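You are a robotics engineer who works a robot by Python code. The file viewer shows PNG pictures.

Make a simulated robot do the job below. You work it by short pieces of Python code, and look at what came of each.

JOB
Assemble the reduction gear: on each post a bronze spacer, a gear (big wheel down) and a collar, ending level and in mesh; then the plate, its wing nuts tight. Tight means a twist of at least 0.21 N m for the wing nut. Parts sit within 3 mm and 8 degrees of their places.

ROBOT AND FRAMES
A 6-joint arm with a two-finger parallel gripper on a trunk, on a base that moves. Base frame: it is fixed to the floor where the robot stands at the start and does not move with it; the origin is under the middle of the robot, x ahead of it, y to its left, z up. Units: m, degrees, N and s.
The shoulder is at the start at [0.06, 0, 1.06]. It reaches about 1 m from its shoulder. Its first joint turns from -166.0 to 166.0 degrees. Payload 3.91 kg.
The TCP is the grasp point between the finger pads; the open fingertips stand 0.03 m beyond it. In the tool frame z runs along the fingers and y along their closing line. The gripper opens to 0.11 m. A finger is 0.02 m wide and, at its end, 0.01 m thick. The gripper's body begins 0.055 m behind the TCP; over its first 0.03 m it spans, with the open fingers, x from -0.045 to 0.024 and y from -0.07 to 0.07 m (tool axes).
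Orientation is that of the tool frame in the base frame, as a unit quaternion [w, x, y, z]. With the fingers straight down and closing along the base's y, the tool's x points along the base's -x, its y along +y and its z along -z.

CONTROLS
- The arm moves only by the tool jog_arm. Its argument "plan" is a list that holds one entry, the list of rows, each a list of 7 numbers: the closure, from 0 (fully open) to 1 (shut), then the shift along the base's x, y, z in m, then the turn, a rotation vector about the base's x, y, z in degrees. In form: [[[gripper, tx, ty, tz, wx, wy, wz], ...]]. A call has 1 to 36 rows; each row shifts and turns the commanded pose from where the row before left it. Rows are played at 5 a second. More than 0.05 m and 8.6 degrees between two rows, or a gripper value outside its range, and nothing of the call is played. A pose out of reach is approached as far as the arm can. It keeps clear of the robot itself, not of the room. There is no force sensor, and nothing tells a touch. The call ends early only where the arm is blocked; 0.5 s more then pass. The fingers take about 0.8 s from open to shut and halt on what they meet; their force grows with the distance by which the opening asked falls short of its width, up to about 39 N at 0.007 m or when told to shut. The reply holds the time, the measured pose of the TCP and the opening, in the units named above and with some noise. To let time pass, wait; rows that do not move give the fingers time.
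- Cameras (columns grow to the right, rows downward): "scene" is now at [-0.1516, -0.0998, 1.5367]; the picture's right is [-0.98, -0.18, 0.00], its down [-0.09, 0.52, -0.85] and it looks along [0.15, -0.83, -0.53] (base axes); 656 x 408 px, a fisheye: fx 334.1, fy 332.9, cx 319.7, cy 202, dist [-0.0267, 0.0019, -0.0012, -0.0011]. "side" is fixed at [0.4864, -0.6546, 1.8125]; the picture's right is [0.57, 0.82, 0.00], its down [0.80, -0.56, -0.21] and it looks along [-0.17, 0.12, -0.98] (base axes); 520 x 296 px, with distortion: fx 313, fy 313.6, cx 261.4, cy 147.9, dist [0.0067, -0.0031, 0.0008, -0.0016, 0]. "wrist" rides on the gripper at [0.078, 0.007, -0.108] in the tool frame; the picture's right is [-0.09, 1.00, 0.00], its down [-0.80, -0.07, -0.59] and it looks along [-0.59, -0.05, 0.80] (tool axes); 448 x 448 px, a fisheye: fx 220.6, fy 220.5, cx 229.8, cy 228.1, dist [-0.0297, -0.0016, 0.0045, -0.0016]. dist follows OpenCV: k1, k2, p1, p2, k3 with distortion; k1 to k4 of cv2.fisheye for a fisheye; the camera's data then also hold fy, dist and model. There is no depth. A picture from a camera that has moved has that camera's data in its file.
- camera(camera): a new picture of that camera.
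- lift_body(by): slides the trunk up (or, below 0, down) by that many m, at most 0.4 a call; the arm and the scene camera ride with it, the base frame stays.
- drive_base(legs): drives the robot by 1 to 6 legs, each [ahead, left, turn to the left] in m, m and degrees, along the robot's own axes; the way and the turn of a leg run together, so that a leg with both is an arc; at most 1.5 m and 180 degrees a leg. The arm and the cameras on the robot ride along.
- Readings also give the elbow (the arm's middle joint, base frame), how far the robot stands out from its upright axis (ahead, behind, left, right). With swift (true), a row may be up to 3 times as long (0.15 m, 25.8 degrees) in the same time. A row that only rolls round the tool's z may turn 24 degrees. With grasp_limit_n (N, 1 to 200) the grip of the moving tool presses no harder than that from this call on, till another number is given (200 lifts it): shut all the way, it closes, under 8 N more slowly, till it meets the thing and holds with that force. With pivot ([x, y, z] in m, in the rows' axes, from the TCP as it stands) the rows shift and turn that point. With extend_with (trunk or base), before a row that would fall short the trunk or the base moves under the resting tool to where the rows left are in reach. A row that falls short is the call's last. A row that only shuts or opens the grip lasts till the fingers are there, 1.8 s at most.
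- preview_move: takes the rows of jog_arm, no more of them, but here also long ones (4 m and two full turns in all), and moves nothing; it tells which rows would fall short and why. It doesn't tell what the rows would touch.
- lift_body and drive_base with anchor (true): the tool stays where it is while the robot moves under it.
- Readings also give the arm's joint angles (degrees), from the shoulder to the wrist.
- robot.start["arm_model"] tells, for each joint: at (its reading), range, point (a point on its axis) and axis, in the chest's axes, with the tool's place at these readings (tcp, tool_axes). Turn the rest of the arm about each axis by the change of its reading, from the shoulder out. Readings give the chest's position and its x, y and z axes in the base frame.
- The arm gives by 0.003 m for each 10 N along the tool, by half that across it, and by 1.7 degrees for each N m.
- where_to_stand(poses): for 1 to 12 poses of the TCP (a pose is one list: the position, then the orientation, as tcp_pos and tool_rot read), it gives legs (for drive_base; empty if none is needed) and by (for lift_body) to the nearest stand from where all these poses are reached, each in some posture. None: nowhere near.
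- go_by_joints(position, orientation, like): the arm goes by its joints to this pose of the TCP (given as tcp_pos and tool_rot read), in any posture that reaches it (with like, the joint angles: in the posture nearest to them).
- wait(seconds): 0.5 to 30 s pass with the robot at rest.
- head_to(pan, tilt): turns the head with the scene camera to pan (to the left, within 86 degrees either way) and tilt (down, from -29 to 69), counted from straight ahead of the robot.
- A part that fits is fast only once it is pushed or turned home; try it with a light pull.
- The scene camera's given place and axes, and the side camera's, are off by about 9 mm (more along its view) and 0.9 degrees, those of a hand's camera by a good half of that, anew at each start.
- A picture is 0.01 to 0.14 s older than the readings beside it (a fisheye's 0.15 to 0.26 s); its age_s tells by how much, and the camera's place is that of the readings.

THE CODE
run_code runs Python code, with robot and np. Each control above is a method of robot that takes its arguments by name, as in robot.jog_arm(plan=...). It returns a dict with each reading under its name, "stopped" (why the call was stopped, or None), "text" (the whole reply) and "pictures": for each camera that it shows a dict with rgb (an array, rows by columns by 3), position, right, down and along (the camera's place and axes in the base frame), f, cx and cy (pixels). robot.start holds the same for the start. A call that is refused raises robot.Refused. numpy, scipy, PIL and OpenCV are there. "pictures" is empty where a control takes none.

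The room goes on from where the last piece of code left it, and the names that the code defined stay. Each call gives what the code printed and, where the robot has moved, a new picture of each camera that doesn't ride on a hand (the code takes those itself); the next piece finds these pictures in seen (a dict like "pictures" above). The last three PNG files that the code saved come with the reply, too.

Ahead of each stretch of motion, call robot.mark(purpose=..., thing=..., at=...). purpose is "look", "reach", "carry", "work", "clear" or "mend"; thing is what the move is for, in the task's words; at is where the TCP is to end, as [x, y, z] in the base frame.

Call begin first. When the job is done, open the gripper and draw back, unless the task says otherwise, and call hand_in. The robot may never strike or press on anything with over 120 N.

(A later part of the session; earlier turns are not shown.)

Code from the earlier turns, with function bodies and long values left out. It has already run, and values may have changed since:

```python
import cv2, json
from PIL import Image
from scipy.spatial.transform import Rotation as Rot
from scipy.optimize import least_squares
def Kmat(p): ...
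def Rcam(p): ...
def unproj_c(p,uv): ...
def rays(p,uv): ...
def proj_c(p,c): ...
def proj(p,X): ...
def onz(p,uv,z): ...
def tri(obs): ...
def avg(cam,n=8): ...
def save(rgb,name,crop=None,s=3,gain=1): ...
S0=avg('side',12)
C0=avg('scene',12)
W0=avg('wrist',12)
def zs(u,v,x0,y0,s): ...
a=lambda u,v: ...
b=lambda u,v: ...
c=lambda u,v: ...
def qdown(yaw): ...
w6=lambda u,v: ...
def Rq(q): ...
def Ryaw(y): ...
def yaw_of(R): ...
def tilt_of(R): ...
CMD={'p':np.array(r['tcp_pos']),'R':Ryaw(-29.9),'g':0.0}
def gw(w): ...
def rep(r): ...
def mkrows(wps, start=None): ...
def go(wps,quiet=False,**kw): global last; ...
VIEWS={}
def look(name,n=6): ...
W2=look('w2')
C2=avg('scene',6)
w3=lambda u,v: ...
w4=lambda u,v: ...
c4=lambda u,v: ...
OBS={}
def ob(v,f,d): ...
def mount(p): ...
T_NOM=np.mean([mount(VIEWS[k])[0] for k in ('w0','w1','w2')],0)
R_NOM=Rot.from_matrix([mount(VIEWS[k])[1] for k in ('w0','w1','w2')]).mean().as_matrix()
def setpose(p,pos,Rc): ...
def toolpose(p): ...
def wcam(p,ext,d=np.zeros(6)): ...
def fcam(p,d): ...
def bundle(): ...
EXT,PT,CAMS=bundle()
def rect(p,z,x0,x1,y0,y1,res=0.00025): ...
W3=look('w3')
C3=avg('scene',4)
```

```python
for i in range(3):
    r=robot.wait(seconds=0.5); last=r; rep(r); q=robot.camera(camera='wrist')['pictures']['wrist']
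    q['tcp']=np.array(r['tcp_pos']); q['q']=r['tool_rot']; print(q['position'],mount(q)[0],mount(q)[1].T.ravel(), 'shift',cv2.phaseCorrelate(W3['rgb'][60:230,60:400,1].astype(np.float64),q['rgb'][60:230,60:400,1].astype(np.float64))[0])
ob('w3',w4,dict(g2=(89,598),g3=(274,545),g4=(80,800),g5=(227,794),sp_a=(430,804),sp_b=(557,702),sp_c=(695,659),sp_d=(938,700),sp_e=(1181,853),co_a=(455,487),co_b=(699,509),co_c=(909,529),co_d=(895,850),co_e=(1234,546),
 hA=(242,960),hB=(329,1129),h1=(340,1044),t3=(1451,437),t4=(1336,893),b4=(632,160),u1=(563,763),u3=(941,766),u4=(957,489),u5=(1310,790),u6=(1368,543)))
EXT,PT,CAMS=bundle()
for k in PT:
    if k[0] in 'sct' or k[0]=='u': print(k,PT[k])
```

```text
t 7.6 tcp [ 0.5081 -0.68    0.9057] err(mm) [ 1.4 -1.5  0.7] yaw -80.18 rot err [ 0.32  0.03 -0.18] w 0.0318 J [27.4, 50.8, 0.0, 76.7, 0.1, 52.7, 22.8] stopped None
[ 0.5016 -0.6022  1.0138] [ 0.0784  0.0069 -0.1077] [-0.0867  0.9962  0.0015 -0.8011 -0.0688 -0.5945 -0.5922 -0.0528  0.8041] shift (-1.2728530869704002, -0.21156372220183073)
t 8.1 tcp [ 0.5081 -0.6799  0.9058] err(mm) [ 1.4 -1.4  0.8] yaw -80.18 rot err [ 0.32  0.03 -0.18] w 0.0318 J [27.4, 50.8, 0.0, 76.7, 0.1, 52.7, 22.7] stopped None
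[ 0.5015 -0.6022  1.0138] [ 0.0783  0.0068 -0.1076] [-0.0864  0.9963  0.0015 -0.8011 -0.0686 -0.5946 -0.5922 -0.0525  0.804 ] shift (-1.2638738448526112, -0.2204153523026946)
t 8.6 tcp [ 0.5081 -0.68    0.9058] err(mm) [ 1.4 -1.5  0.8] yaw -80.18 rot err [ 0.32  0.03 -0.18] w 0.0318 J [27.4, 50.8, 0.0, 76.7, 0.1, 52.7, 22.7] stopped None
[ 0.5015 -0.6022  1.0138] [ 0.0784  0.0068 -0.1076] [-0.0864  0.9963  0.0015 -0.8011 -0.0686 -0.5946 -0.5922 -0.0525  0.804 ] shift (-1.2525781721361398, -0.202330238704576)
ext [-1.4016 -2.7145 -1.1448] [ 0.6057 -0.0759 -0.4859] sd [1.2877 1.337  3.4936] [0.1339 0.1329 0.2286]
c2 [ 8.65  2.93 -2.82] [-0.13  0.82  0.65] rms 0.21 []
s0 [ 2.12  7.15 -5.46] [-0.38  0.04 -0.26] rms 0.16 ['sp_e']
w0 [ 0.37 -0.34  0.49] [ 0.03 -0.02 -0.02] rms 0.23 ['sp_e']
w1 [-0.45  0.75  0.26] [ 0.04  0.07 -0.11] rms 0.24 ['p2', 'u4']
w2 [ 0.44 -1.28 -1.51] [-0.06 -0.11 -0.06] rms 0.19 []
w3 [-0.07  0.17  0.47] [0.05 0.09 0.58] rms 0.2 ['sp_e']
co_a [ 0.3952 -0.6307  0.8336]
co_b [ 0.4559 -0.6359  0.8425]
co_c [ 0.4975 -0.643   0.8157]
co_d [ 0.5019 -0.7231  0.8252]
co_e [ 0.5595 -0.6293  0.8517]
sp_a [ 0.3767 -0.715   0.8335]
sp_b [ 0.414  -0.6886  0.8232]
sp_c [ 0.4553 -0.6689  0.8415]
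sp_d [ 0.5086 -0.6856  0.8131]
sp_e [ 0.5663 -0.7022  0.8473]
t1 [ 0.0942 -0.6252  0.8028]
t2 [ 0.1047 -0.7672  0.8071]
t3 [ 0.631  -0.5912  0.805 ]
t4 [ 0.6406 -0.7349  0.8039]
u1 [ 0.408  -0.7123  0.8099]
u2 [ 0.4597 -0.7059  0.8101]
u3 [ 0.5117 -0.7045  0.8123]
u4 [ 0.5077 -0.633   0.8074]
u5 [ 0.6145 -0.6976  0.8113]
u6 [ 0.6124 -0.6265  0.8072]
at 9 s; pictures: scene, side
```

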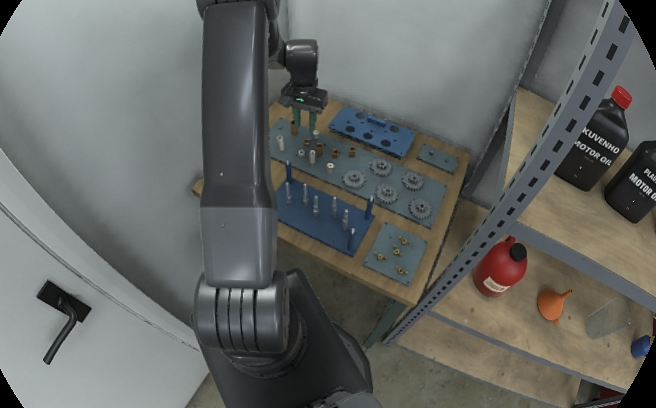

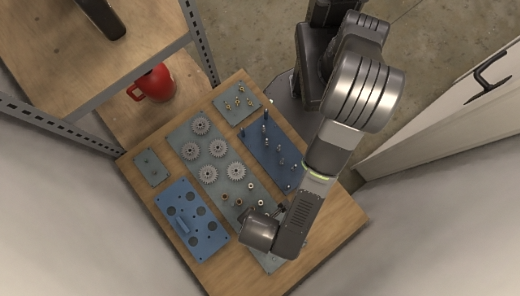

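```python
W3=look('w3',10)
def grid(rgb,name,crop,s,gain=1,step=5,marks=None,gamma=1.0):
    x0,y0,x1,y1=crop
    im=cv2.resize(rgb[y0:y1,x0:x1].astype(np.float32),None,fx=s,fy=s,interpolation=cv2.INTER_CUBIC)
    im=(np.clip(im*gain/255,0,1)**gamma*255).astype(np.uint8).copy()
    if marks is not None:
        for m in marks:
            pts,col=(m if isinstance(m,tuple) else (m,(255,0,0)))
            for u,v in np.atleast_2d(pts):
                if np.isfinite(u): cv2.circle(im,(int(round(((u-x0+.5)*s-.5)*16)),int(round(((v-y0+.5)*s-.5)*16))),22,col,-1,cv2.LINE_AA,4)
    if name: Image.fromarray(im).save(name)
    return im
grid(W0['rgb'],'a.png',(100,170,380,270),6,1.6)
grid(W2['rgb'],'b.png',(140,170,340,270),8,1.8)
grid(W3['rgb'],'c.png',(0,0,400,300),4,1.3)
```

```text
at 9 s; pictures: a.png, b.png, c.png
```

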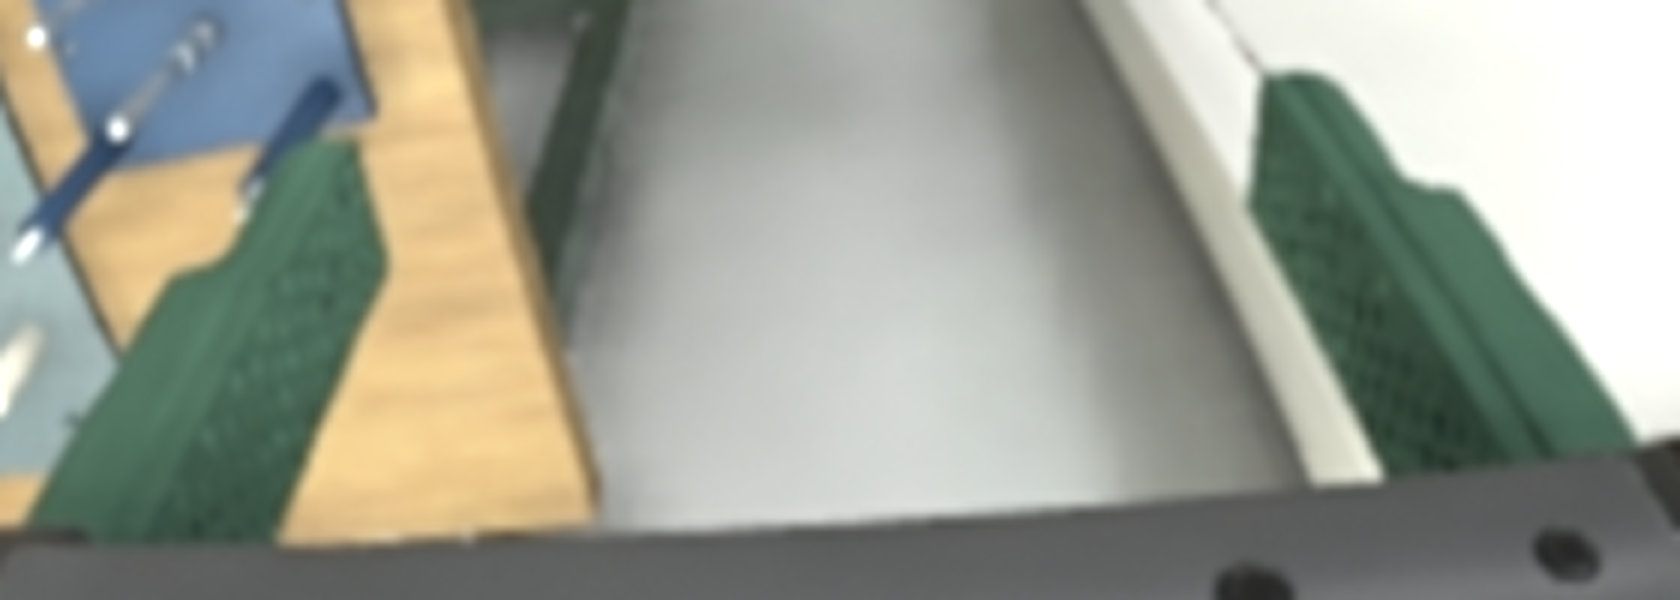

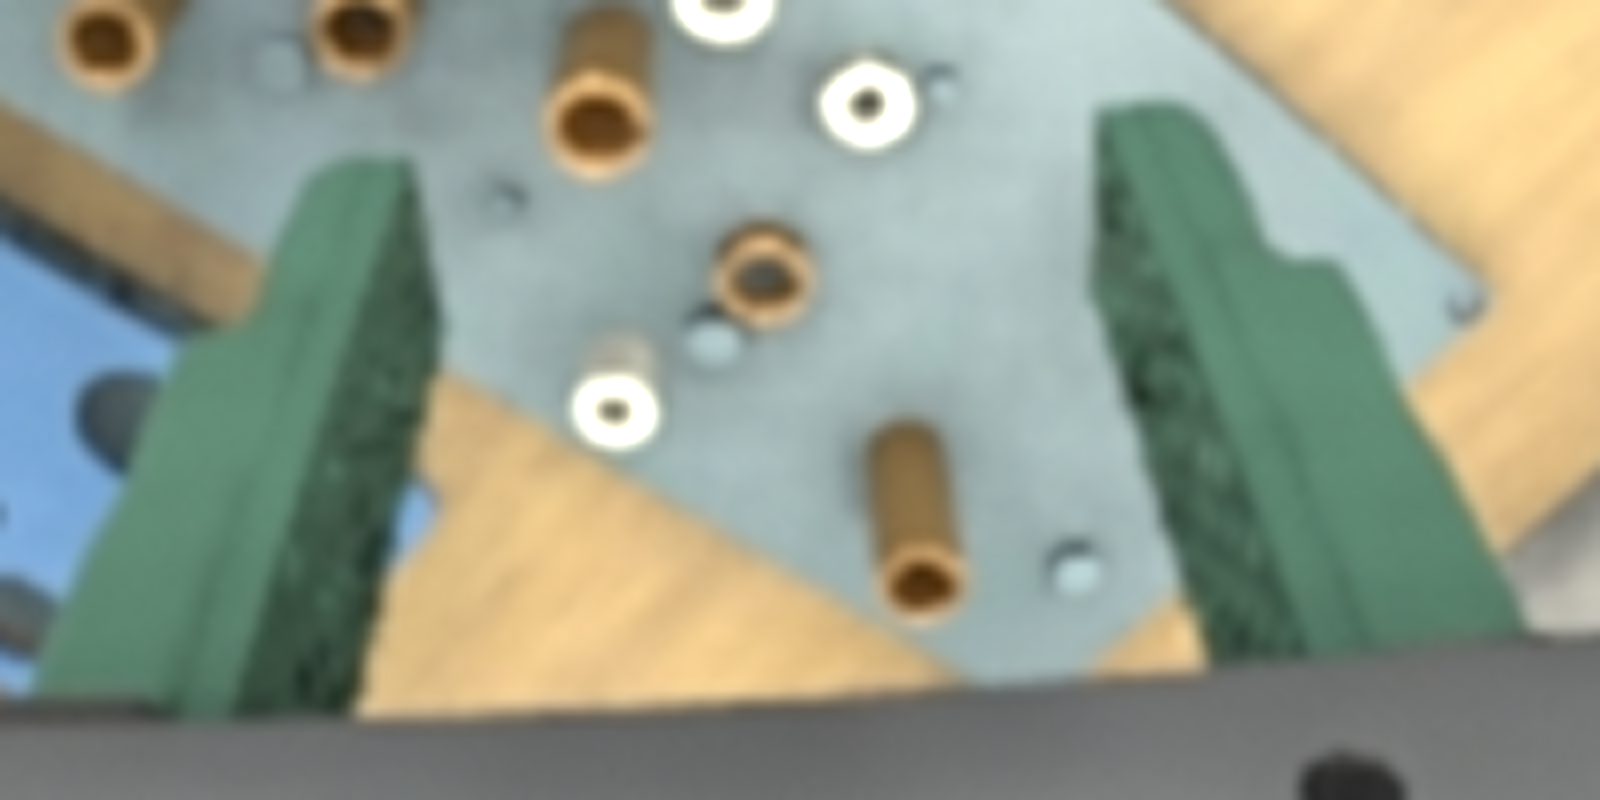

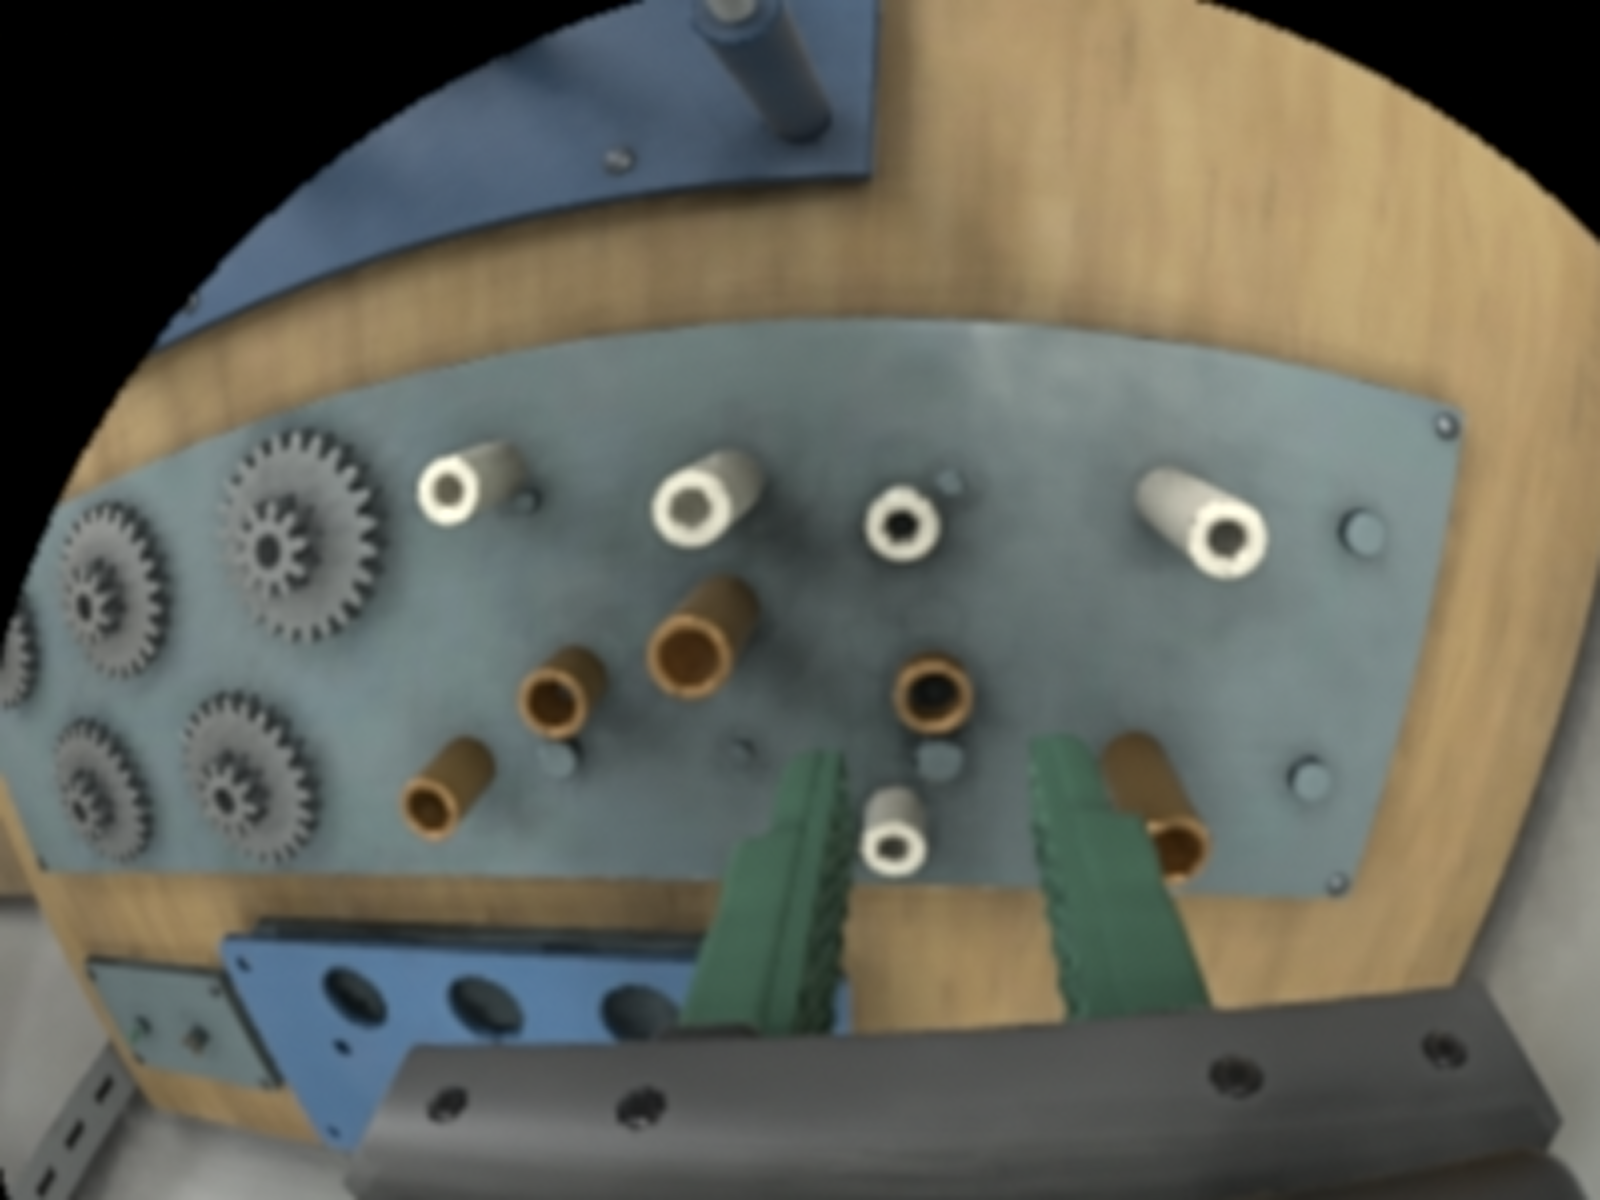

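```python
for k in [k for k in OBS if k[0]=='w3']: del OBS[k]
ob('w3',w4,dict(g2=(85,606),g3=(267,551),g4=(79,808),g5=(225,799),sp_a=(427,807),sp_b=(552,703),sp_c=(689,657),sp_d=(934,696),sp_e=(1178,847),co_a=(448,490),co_b=(691,508),co_c=(902,524),co_d=(893,847),co_e=(1227,538),
 hA=(244,964),hB=(334,1132),h1=(343,1047),t3=(1446,426),t4=(1337,884),b4=(620,159),u1=(558,761),u3=(938,762),u4=(950,483),u5=(1310,780),u6=(1363,533)))
f0=lambda u,v: zs(u,v,100,170,6); f2=lambda u,v: zs(u,v,140,170,8)
FING=[((1,-.05505),f0(357,139)),((-1,-.05505),f0(389,272)),((1,.05505),f0(1263,73)),((-1,.05505),f0(1247,207)),
      ((1,-.03),f2(411,157)),((-1,-.03),f2(444,328)),((1,.03),f2(1098,104)),((-1,.03),f2(1092,285)),((1,-.0159),w4(842,751)),((1,.0159),w4(1030,739))]
T_NOM=np.array([0.0783,0.007,-0.1077]); R_NOM=Rot.from_matrix([mount(VIEWS[k])[1] for k in ('w0','w2','w3')]).mean().as_matrix()
def toolcam(ext): return setpose(W0,T_NOM+ext[:3],Rot.from_rotvec(ext[3:]).as_matrix()@R_NOM)
SIG={'w0':(.001,.1),'w1':(.002,.3),'w2':(.002,.4)}
def bundle(verbose=True):
    vs=sorted({v for v,k in OBS}); ks=sorted({k for v,k in OBS if sum(1 for (v2,k2) in OBS if k2==k)>=2})
    X0=np.array([tri([(VIEWS[v],OBS[(v,k)]) for v in vs if (v,k) in OBS])[0] for k in ks])
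    idx={v:[i for i,k in enumerate(ks) if (v,k) in OBS] for v in vs}; uv={v:np.array([OBS[(v,ks[i])] for i in idx[v]]) for v in vs}
    def unpack(x): 
        ext=x[:6]; D=x[9:9+6*len(vs)].reshape(-1,6); X=x[9+6*len(vs):].reshape(-1,3)
        return ext,D,X,{v:(wcam(VIEWS[v],ext,D[i]) if v[0]=='w' else fcam(VIEWS[v],D[i])) for i,v in enumerate(vs)}
    def fres(x):
        F=np.array([[s*(0.01+x[6]),y+np.sign(y)*x[8],0.03+x[7]] for (s,y),_ in FING])
        return proj(toolcam(x[:6]),F)-np.array([u for _,u in FING])
    def f(x):
        ext,D,X,cams=unpack(x); res=[ext/np.r_[[.004]*3,[np.radians(.5)]*3],x[6:9]/np.array([.001,.0005,.0005]),fres(x).ravel()/0.3]
        for i,v in enumerate(vs):
            sp,sr=SIG.get(v,(.0005,.12)) if v[0]=='w' else (.009,.9)
            res.append(D[i]/np.r_[[sp]*3,[np.radians(sr)]*3])
            res.append((proj(cams[v],X[idx[v]])-uv[v]).ravel()/0.25)
        return np.concatenate(res)
    s=least_squares(f,np.r_[np.zeros(9+6*len(vs)),X0.ravel()],loss='soft_l1',f_scale=2,x_scale=1e-3)
    ext,D,X,cams=unpack(s.x); cov=np.linalg.inv(s.jac.T@s.jac)
    print('ext',ext[:3]*1e3,np.degrees(ext[3:]),'sd',np.sqrt(np.diag(cov))[:3]*1e3,np.degrees(np.sqrt(np.diag(cov))[3:6]),'fing',s.x[6:9]*1e3,fres(s.x).std())
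    for i,v in enumerate(vs):
        e=proj(cams[v],X[idx[v]])-uv[v]; print(v,np.round(D[i,:3]*1e3,2),np.round(np.degrees(D[i,3:]),2),'rms',e.std().round(2),[ks[idx[v][j]] for j in np.where(np.abs(e).max(1)>0.7)[0]])
    return ext,dict(zip(ks,X)),cams
EXT,PT,CAMS=bundle()
for k in PT:
    if k[0] in 'sctugp': print(k,PT[k])
TC=toolcam(EXT)
def fingerpts(w):
    z=np.linspace(-0.03,0.03,25); return np.vstack([np.c_[np.full(25,sx*0.01),np.full(25,sy*w/2),z] for sx in(-1,1) for sy in (-1,1)])
grid(W0['rgb'],'a.png',(100,170,380,270),6,1.6,marks=[proj(TC,fingerpts(0.1101))])
```

```text
ext [-1.4878 -2.9871 -2.9497] [ 0.3916 -0.2577 -0.0461] sd [0.5117 0.3815 0.8322] [0.123  0.139  0.1058] fing [-0.5965  0.0295  0.7068] 0.3510149034295067
c2 [ 8.49  3.39 -0.81] [-0.01  0.64  0.32] rms 0.21 []
s0 [-1.14  6.55 -3.78] [-0.37 -0.1  -0.57] rms 0.15 ['sp_e']
w0 [ 0.45 -0.25  0.87] [-0.04 -0.03  0.06] rms 0.23 ['nt2', 'sp_e']
w1 [-2.04  1.42 -0.13] [-0.02  0.13 -0.  ] rms 0.23 ['p2']
w2 [-0.73 -1.23 -1.97] [0.03 0.02 0.05] rms 0.18 []
w3 [ 0.03  0.02 -0.07] [ 0.01 -0.02 -0.05] rms 0.16 []
co_a [ 0.3944 -0.6307  0.835 ]
co_b [ 0.4549 -0.6361  0.8444]
co_c [ 0.4964 -0.6432  0.8178]
co_d [ 0.5005 -0.7236  0.827 ]
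co_e [ 0.5583 -0.6301  0.854 ]
g1 [ 0.1363 -0.6521  0.8252]
g2 [ 0.2318 -0.6469  0.8253]
g3 [ 0.3274 -0.6411  0.8259]
g4 [ 0.1884 -0.7245  0.8258]
g5 [ 0.2837 -0.7197  0.8254]
p1 [ 0.2743 -0.4973  0.8885]
p2 [ 0.3139 -0.5129  0.8896]
p3 [ 0.3511 -0.493   0.8896]
p4 [ 0.3906 -0.5086  0.8895]
p5 [ 0.4275 -0.4885  0.8894]
sp_a [ 0.3753 -0.7147  0.8351]
sp_b [ 0.4127 -0.6884  0.8251]
sp_c [ 0.4541 -0.6689  0.8435]
sp_d [ 0.5075 -0.6862  0.815 ]
sp_e [ 0.5647 -0.703   0.8496]
t1 [ 0.0933 -0.6234  0.8033]
t2 [ 0.103  -0.7655  0.8074]
t3 [ 0.6304 -0.5924  0.8075]
t4 [ 0.6393 -0.7359  0.8062]
u1 [ 0.4066 -0.7114  0.8123]
u2 [ 0.4584 -0.7061  0.8118]
u3 [ 0.5104 -0.7051  0.8142]
u4 [ 0.5067 -0.6332  0.8097]
u5 [ 0.6135 -0.6984  0.8133]
u6 [ 0.6114 -0.6275  0.8094]
at 9 s; pictures: a.png
```

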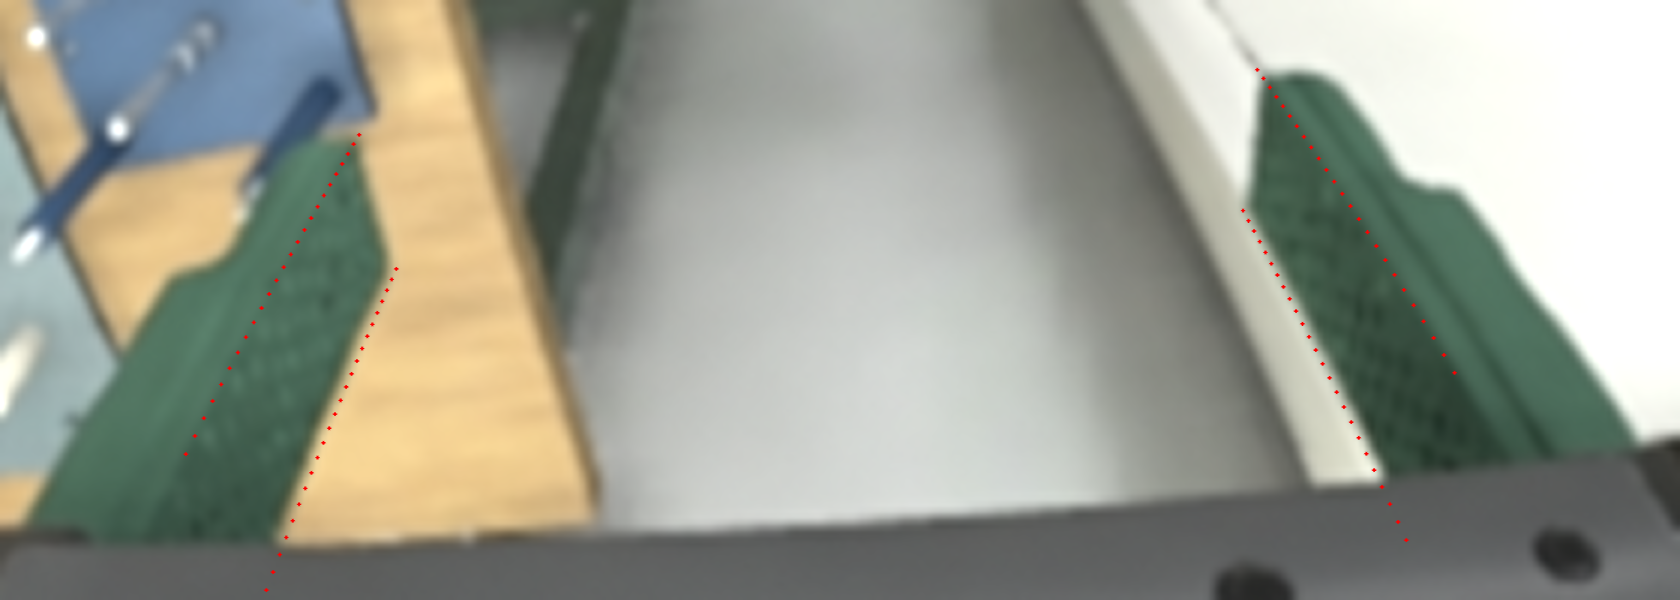

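```python
def meas_err(): return np.array(last['tcp_pos'])-CMD['p']
def settle():
    global last
    last=robot.wait(seconds=0.5); return last
e=meas_err()
r=go([(np.array([0.5075,-0.6862,0.852])-e*0.5,-80,gw(0.030),0.02)])
rep(settle())
W4=look('w4',8)
c=wcam(W4,EXT); ks=[k for k in PT if k[0] in 'sctugb']
grid(W4['rgb'],'a.png',(0,0,448,300),4,1.3,marks=[proj(c,[PT[k] for k in ks])])
```

```text
t 9.8 tcp [ 0.5073 -0.6849  0.8497] err(mm) [ 0.5  0.6 -1.9] yaw -80.18 rot err [ 0.26 -0.22 -0.18] w 0.0296 J [27.8, 56.6, 0.0, 76.4, 0.3, 46.9, 22.3] stopped None
t 10.3 tcp [ 0.5072 -0.6848  0.8497] err(mm) [ 0.4  0.7 -1.9] yaw -80.18 rot err [ 0.18 -0.15 -0.18] w 0.0296 J [27.8, 56.6, 0.0, 76.5, 0.2, 47.0, 22.3] stopped None
at 10 s; pictures: scene, side, a.png
```

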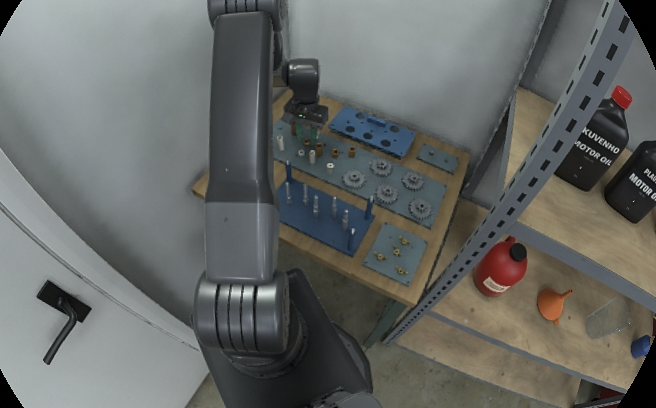

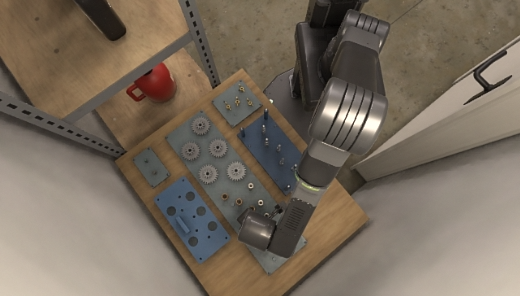

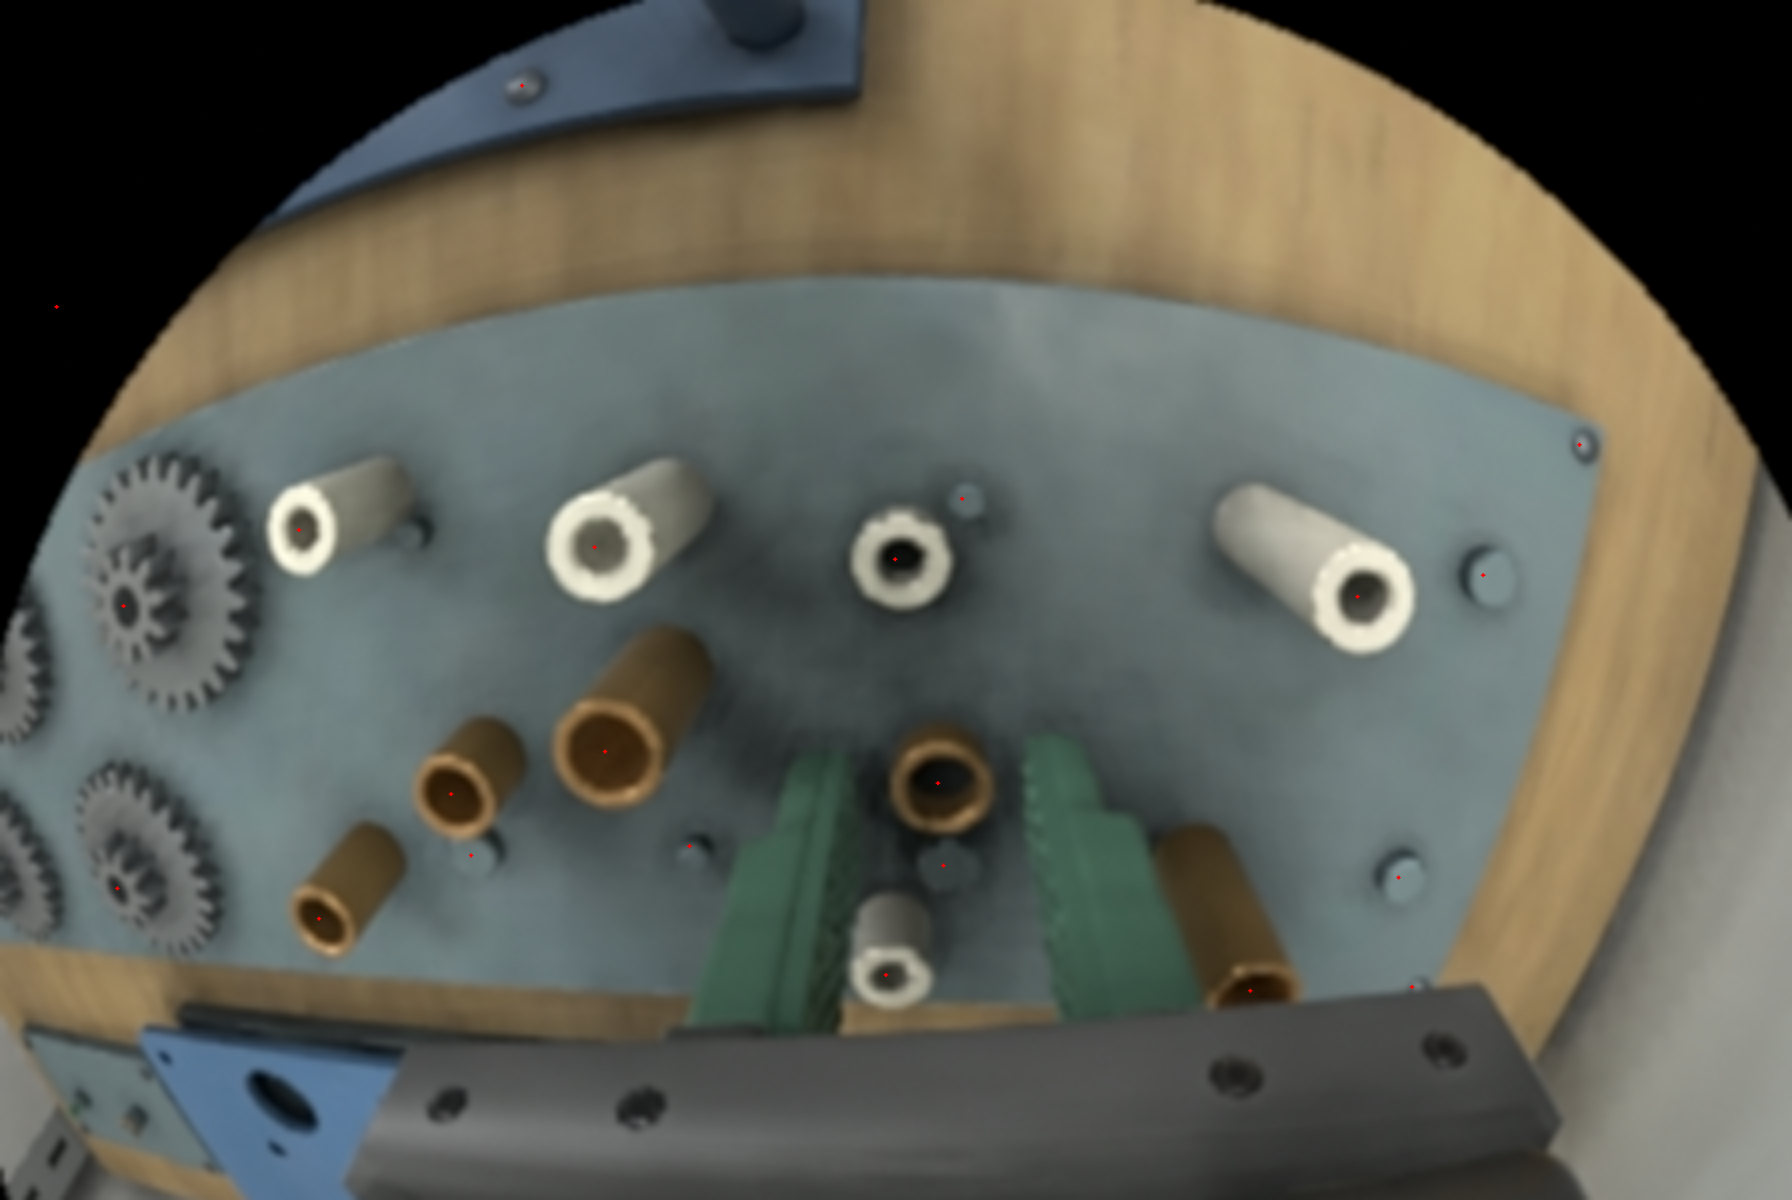

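```python
ob('w4',w4,dict(g3=(125,606),g5=(118,888),sp_a=(321,918),sp_b=(454,794),sp_c=(608,751),sp_d=(942,782),co_a=(302,529),co_b=(601,546),co_c=(902,559),co_d=(891,974),co_e=(1363,596),
 hA=(166,1058),t3=(1584,444),b4=(526,86),u1=(478,856),u3=(948,866),u4=(967,499),u5=(1402,877),u6=(1489,576)))
EXT,PT,CAMS=bundle()
lib=r'''
import numpy as np, cv2
from scipy.ndimage import map_coordinates, gaussian_filter1d
def lin(p):
    if 'lin' not in p: p['lin']=(np.clip(p['rgb'],0,255)/255.)**2.2
    return p['lin']
def samp(L,uv):
    return np.stack([map_coordinates(L[...,c],[uv[...,1],uv[...,0]],order=3,mode='nearest',prefilter=False) for c in range(3)],-1)
def spl(p):
    from scipy.ndimage import spline_filter
    if 'spl' not in p: p['spl']=np.stack([spline_filter(lin(p)[...,c],3) for c in range(3)],-1)
    return p['spl']
def find_edges(p,uv,n,rng=2.0,pol=0,wts=None):
    """offset along n of the strongest colour edge; pol=+1: brighter along n"""
    s=np.arange(-rng-0.5,rng+0.51,0.125)
    pr=samp(spl(p),uv[:,None,:]+s[None,:,None]*n[:,None,:])
    g=gaussian_filter1d(pr,2.0,axis=1,order=1,mode='nearest')/0.125
    mean=np.maximum(pr.mean((1,2)),0.01)
    if wts is not None:
        m=g@np.array(wts,float); m=m*pol if pol else np.abs(m)
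    else:
        m=np.linalg.norm(g,axis=2)/np.sqrt(3)
        if pol: m=m*((g.sum(2)*pol)>0)
    mm=m[:,4:-4]; i=mm.argmax(1)+4; ar=np.arange(len(uv))
    a,b,c=m[ar,i-1],m[ar,i],m[ar,i+1]; den=a-2*b+c
    off=s[i]+0.125*np.where(den<0,0.5*(a-c)/np.where(den<0,den,-1),0)
    ok=(b>=a)&(b>=c)&(i>4)&(i<len(s)-5)
    return off,b/mean,ok
'''
open('edg.py','w').write(lib); exec(lib)
# primitives: f(P,campos)->(points,tangents); deps = parameter names
def circ(cx,cy,cz,r,ang):
    c,s=np.cos(ang),np.sin(ang); return np.c_[cx+r*c,cy+r*s,np.full(len(ang),cz)],np.c_[c,s,0*c]
def silh(cx,cy,r,zs_,side,cp):
    d=np.array([cp[0]-cx,cp[1]-cy]); D=np.linalg.norm(d); a=np.arctan2(d[1],d[0])+side*np.arccos(min(r/D,1))
    c,s=np.cos(a),np.sin(a); n=len(zs_); return np.c_[np.full(n,cx+r*c),np.full(n,cy+r*s),zs_],np.tile([0,0,1.],(n,1)),np.array([c,s,0])
def imnormal(cam,X,T,O):
    uv=proj(cam,X); t=proj(cam,X+1e-4*T)-uv; t/=np.linalg.norm(t,axis=1)[:,None]+1e-15
    n=np.c_[t[:,1],-t[:,0]]; o=proj(cam,X+1e-4*O)-uv; return uv,n*np.sign((n*o).sum(1))[:,None]
def hit_cyl(cp,X,cx,cy,r,z0,z1):
    d=X-cp; t0=np.clip((z1-cp[2])/np.minimum(d[:,2],-1e-9),0,1); t1=np.clip((z0-cp[2])/np.minimum(d[:,2],-1e-9),0,1)
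    o=cp[:2]-[cx,cy]; t=np.clip(-(d[:,:2]@o)/np.maximum((d[:,:2]**2).sum(1),1e-12),t0,t1)
    return (np.linalg.norm(o+t[:,None]*d[:,:2],axis=1)<r)&(t1>t0)
def handmask(w,extra=None):
    m=np.zeros((448,448),np.uint8); from scipy.spatial import ConvexHull
    for sy in (-1,1):
        for (z0,z1,th) in ((-0.06,0.031,0.0105),(-0.06,0.008,0.018)):
            B=np.array([[x,sy*(w/2+y),z] for x in(-.011,.011) for y in(-0.0005,th) for z in np.linspace(z0,z1,6)])
            uv=proj(TC,B); cv2.fillConvexPoly(m,np.round(uv[ConvexHull(uv).vertices]).astype(np.int32),1)
    cv2.fillPoly(m,[np.array([[100,259],[240,256],[372,243],[400,290],[447,447],[0,447],[80,295]],np.int32)],1)
    yy,xx=np.mgrid[:448,:448]; m[np.hypot(xx-229.8,yy-228.1)>230]=1
    m[:3]=1; m[:,:3]=1; m[:,-3:]=1
    return cv2.dilate(m,np.ones((5,5),np.uint8))
for k in PT:
    if k[0] in 'sctugp': print(k,PT[k])
c=CAMS['w4']; pt,Rt=toolpose(W4)
def tool_of(cam,ext=None):
    tc=toolcam(EXT if ext is None else ext); Rt=Rcam(cam)@Rcam(tc).T; return cam['position']-Rt@tc['position'],Rt
pt,Rt=tool_of(c); print('tool by vision',pt,'sp_d in tool',Rt.T@(PT['sp_d']-pt))
TC=toolcam(EXT)
grid(W4['rgb']*(1-0.4*handmask(0.0296)[...,None]),'a.png',(0,0,448,300),3,1.3)
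```

```text
ext [-1.4793 -3.0368 -2.926 ] [ 0.3794 -0.2651 -0.0586] sd [0.4833 0.3595 0.8284] [0.1161 0.1237 0.1038] fing [-0.5983  0.0273  0.7022] 0.35185739655718523
c2 [ 8.14  3.27 -1.01] [-0.01  0.61  0.36] rms 0.21 []
s0 [-1.02  6.82 -3.81] [-0.38 -0.11 -0.53] rms 0.16 ['sp_e']
w0 [ 0.51 -0.26  0.85] [-0.05 -0.04  0.09] rms 0.23 ['nt2', 'sp_e']
w1 [-1.99  1.41 -0.09] [-0.03  0.09  0.03] rms 0.23 ['p2']
w2 [-0.49 -1.18 -1.92] [ 0.02 -0.02  0.08] rms 0.19 []
w3 [0.47 0.1  0.02] [ 0.   -0.05 -0.03] rms 0.16 []
w4 [-0.47 -0.08 -0.09] [ 0.03  0.02 -0.05] rms 0.1 []
co_a [ 0.3948 -0.6307  0.835 ]
co_b [ 0.4554 -0.6361  0.8442]
co_c [ 0.4971 -0.6433  0.8175]
co_d [ 0.5011 -0.7237  0.8267]
co_e [ 0.5588 -0.63    0.8539]
g1 [ 0.1367 -0.6523  0.825 ]
g2 [ 0.2322 -0.6471  0.8252]
g3 [ 0.3278 -0.6412  0.8259]
g4 [ 0.1888 -0.7247  0.8256]
g5 [ 0.2842 -0.7197  0.8255]
p1 [ 0.2745 -0.4974  0.8884]
p2 [ 0.3141 -0.513   0.8895]
p3 [ 0.3513 -0.4931  0.8895]
p4 [ 0.3908 -0.5086  0.8894]
p5 [ 0.4277 -0.4885  0.8893]
sp_a [ 0.3757 -0.7146  0.8351]
sp_b [ 0.4132 -0.6884  0.8251]
sp_c [ 0.4544 -0.6687  0.8438]
sp_d [ 0.5079 -0.6861  0.8149]
sp_e [ 0.5652 -0.703   0.8496]
t1 [ 0.0937 -0.6236  0.8031]
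t2 [ 0.1035 -0.7658  0.8071]
t3 [ 0.6304 -0.5922  0.8084]
t4 [ 0.6398 -0.7357  0.8064]
u1 [ 0.4071 -0.7121  0.8114]
u2 [ 0.4589 -0.7061  0.8119]
u3 [ 0.5109 -0.705   0.8144]
u4 [ 0.5072 -0.6333  0.8096]
u5 [ 0.614  -0.6983  0.8134]
u6 [ 0.6114 -0.6273  0.8109]
tool by vision [ 0.5072 -0.685   0.8501] sp_d in tool [-0.0012  0.0004  0.0351]
at 10 s; pictures: a.png
```

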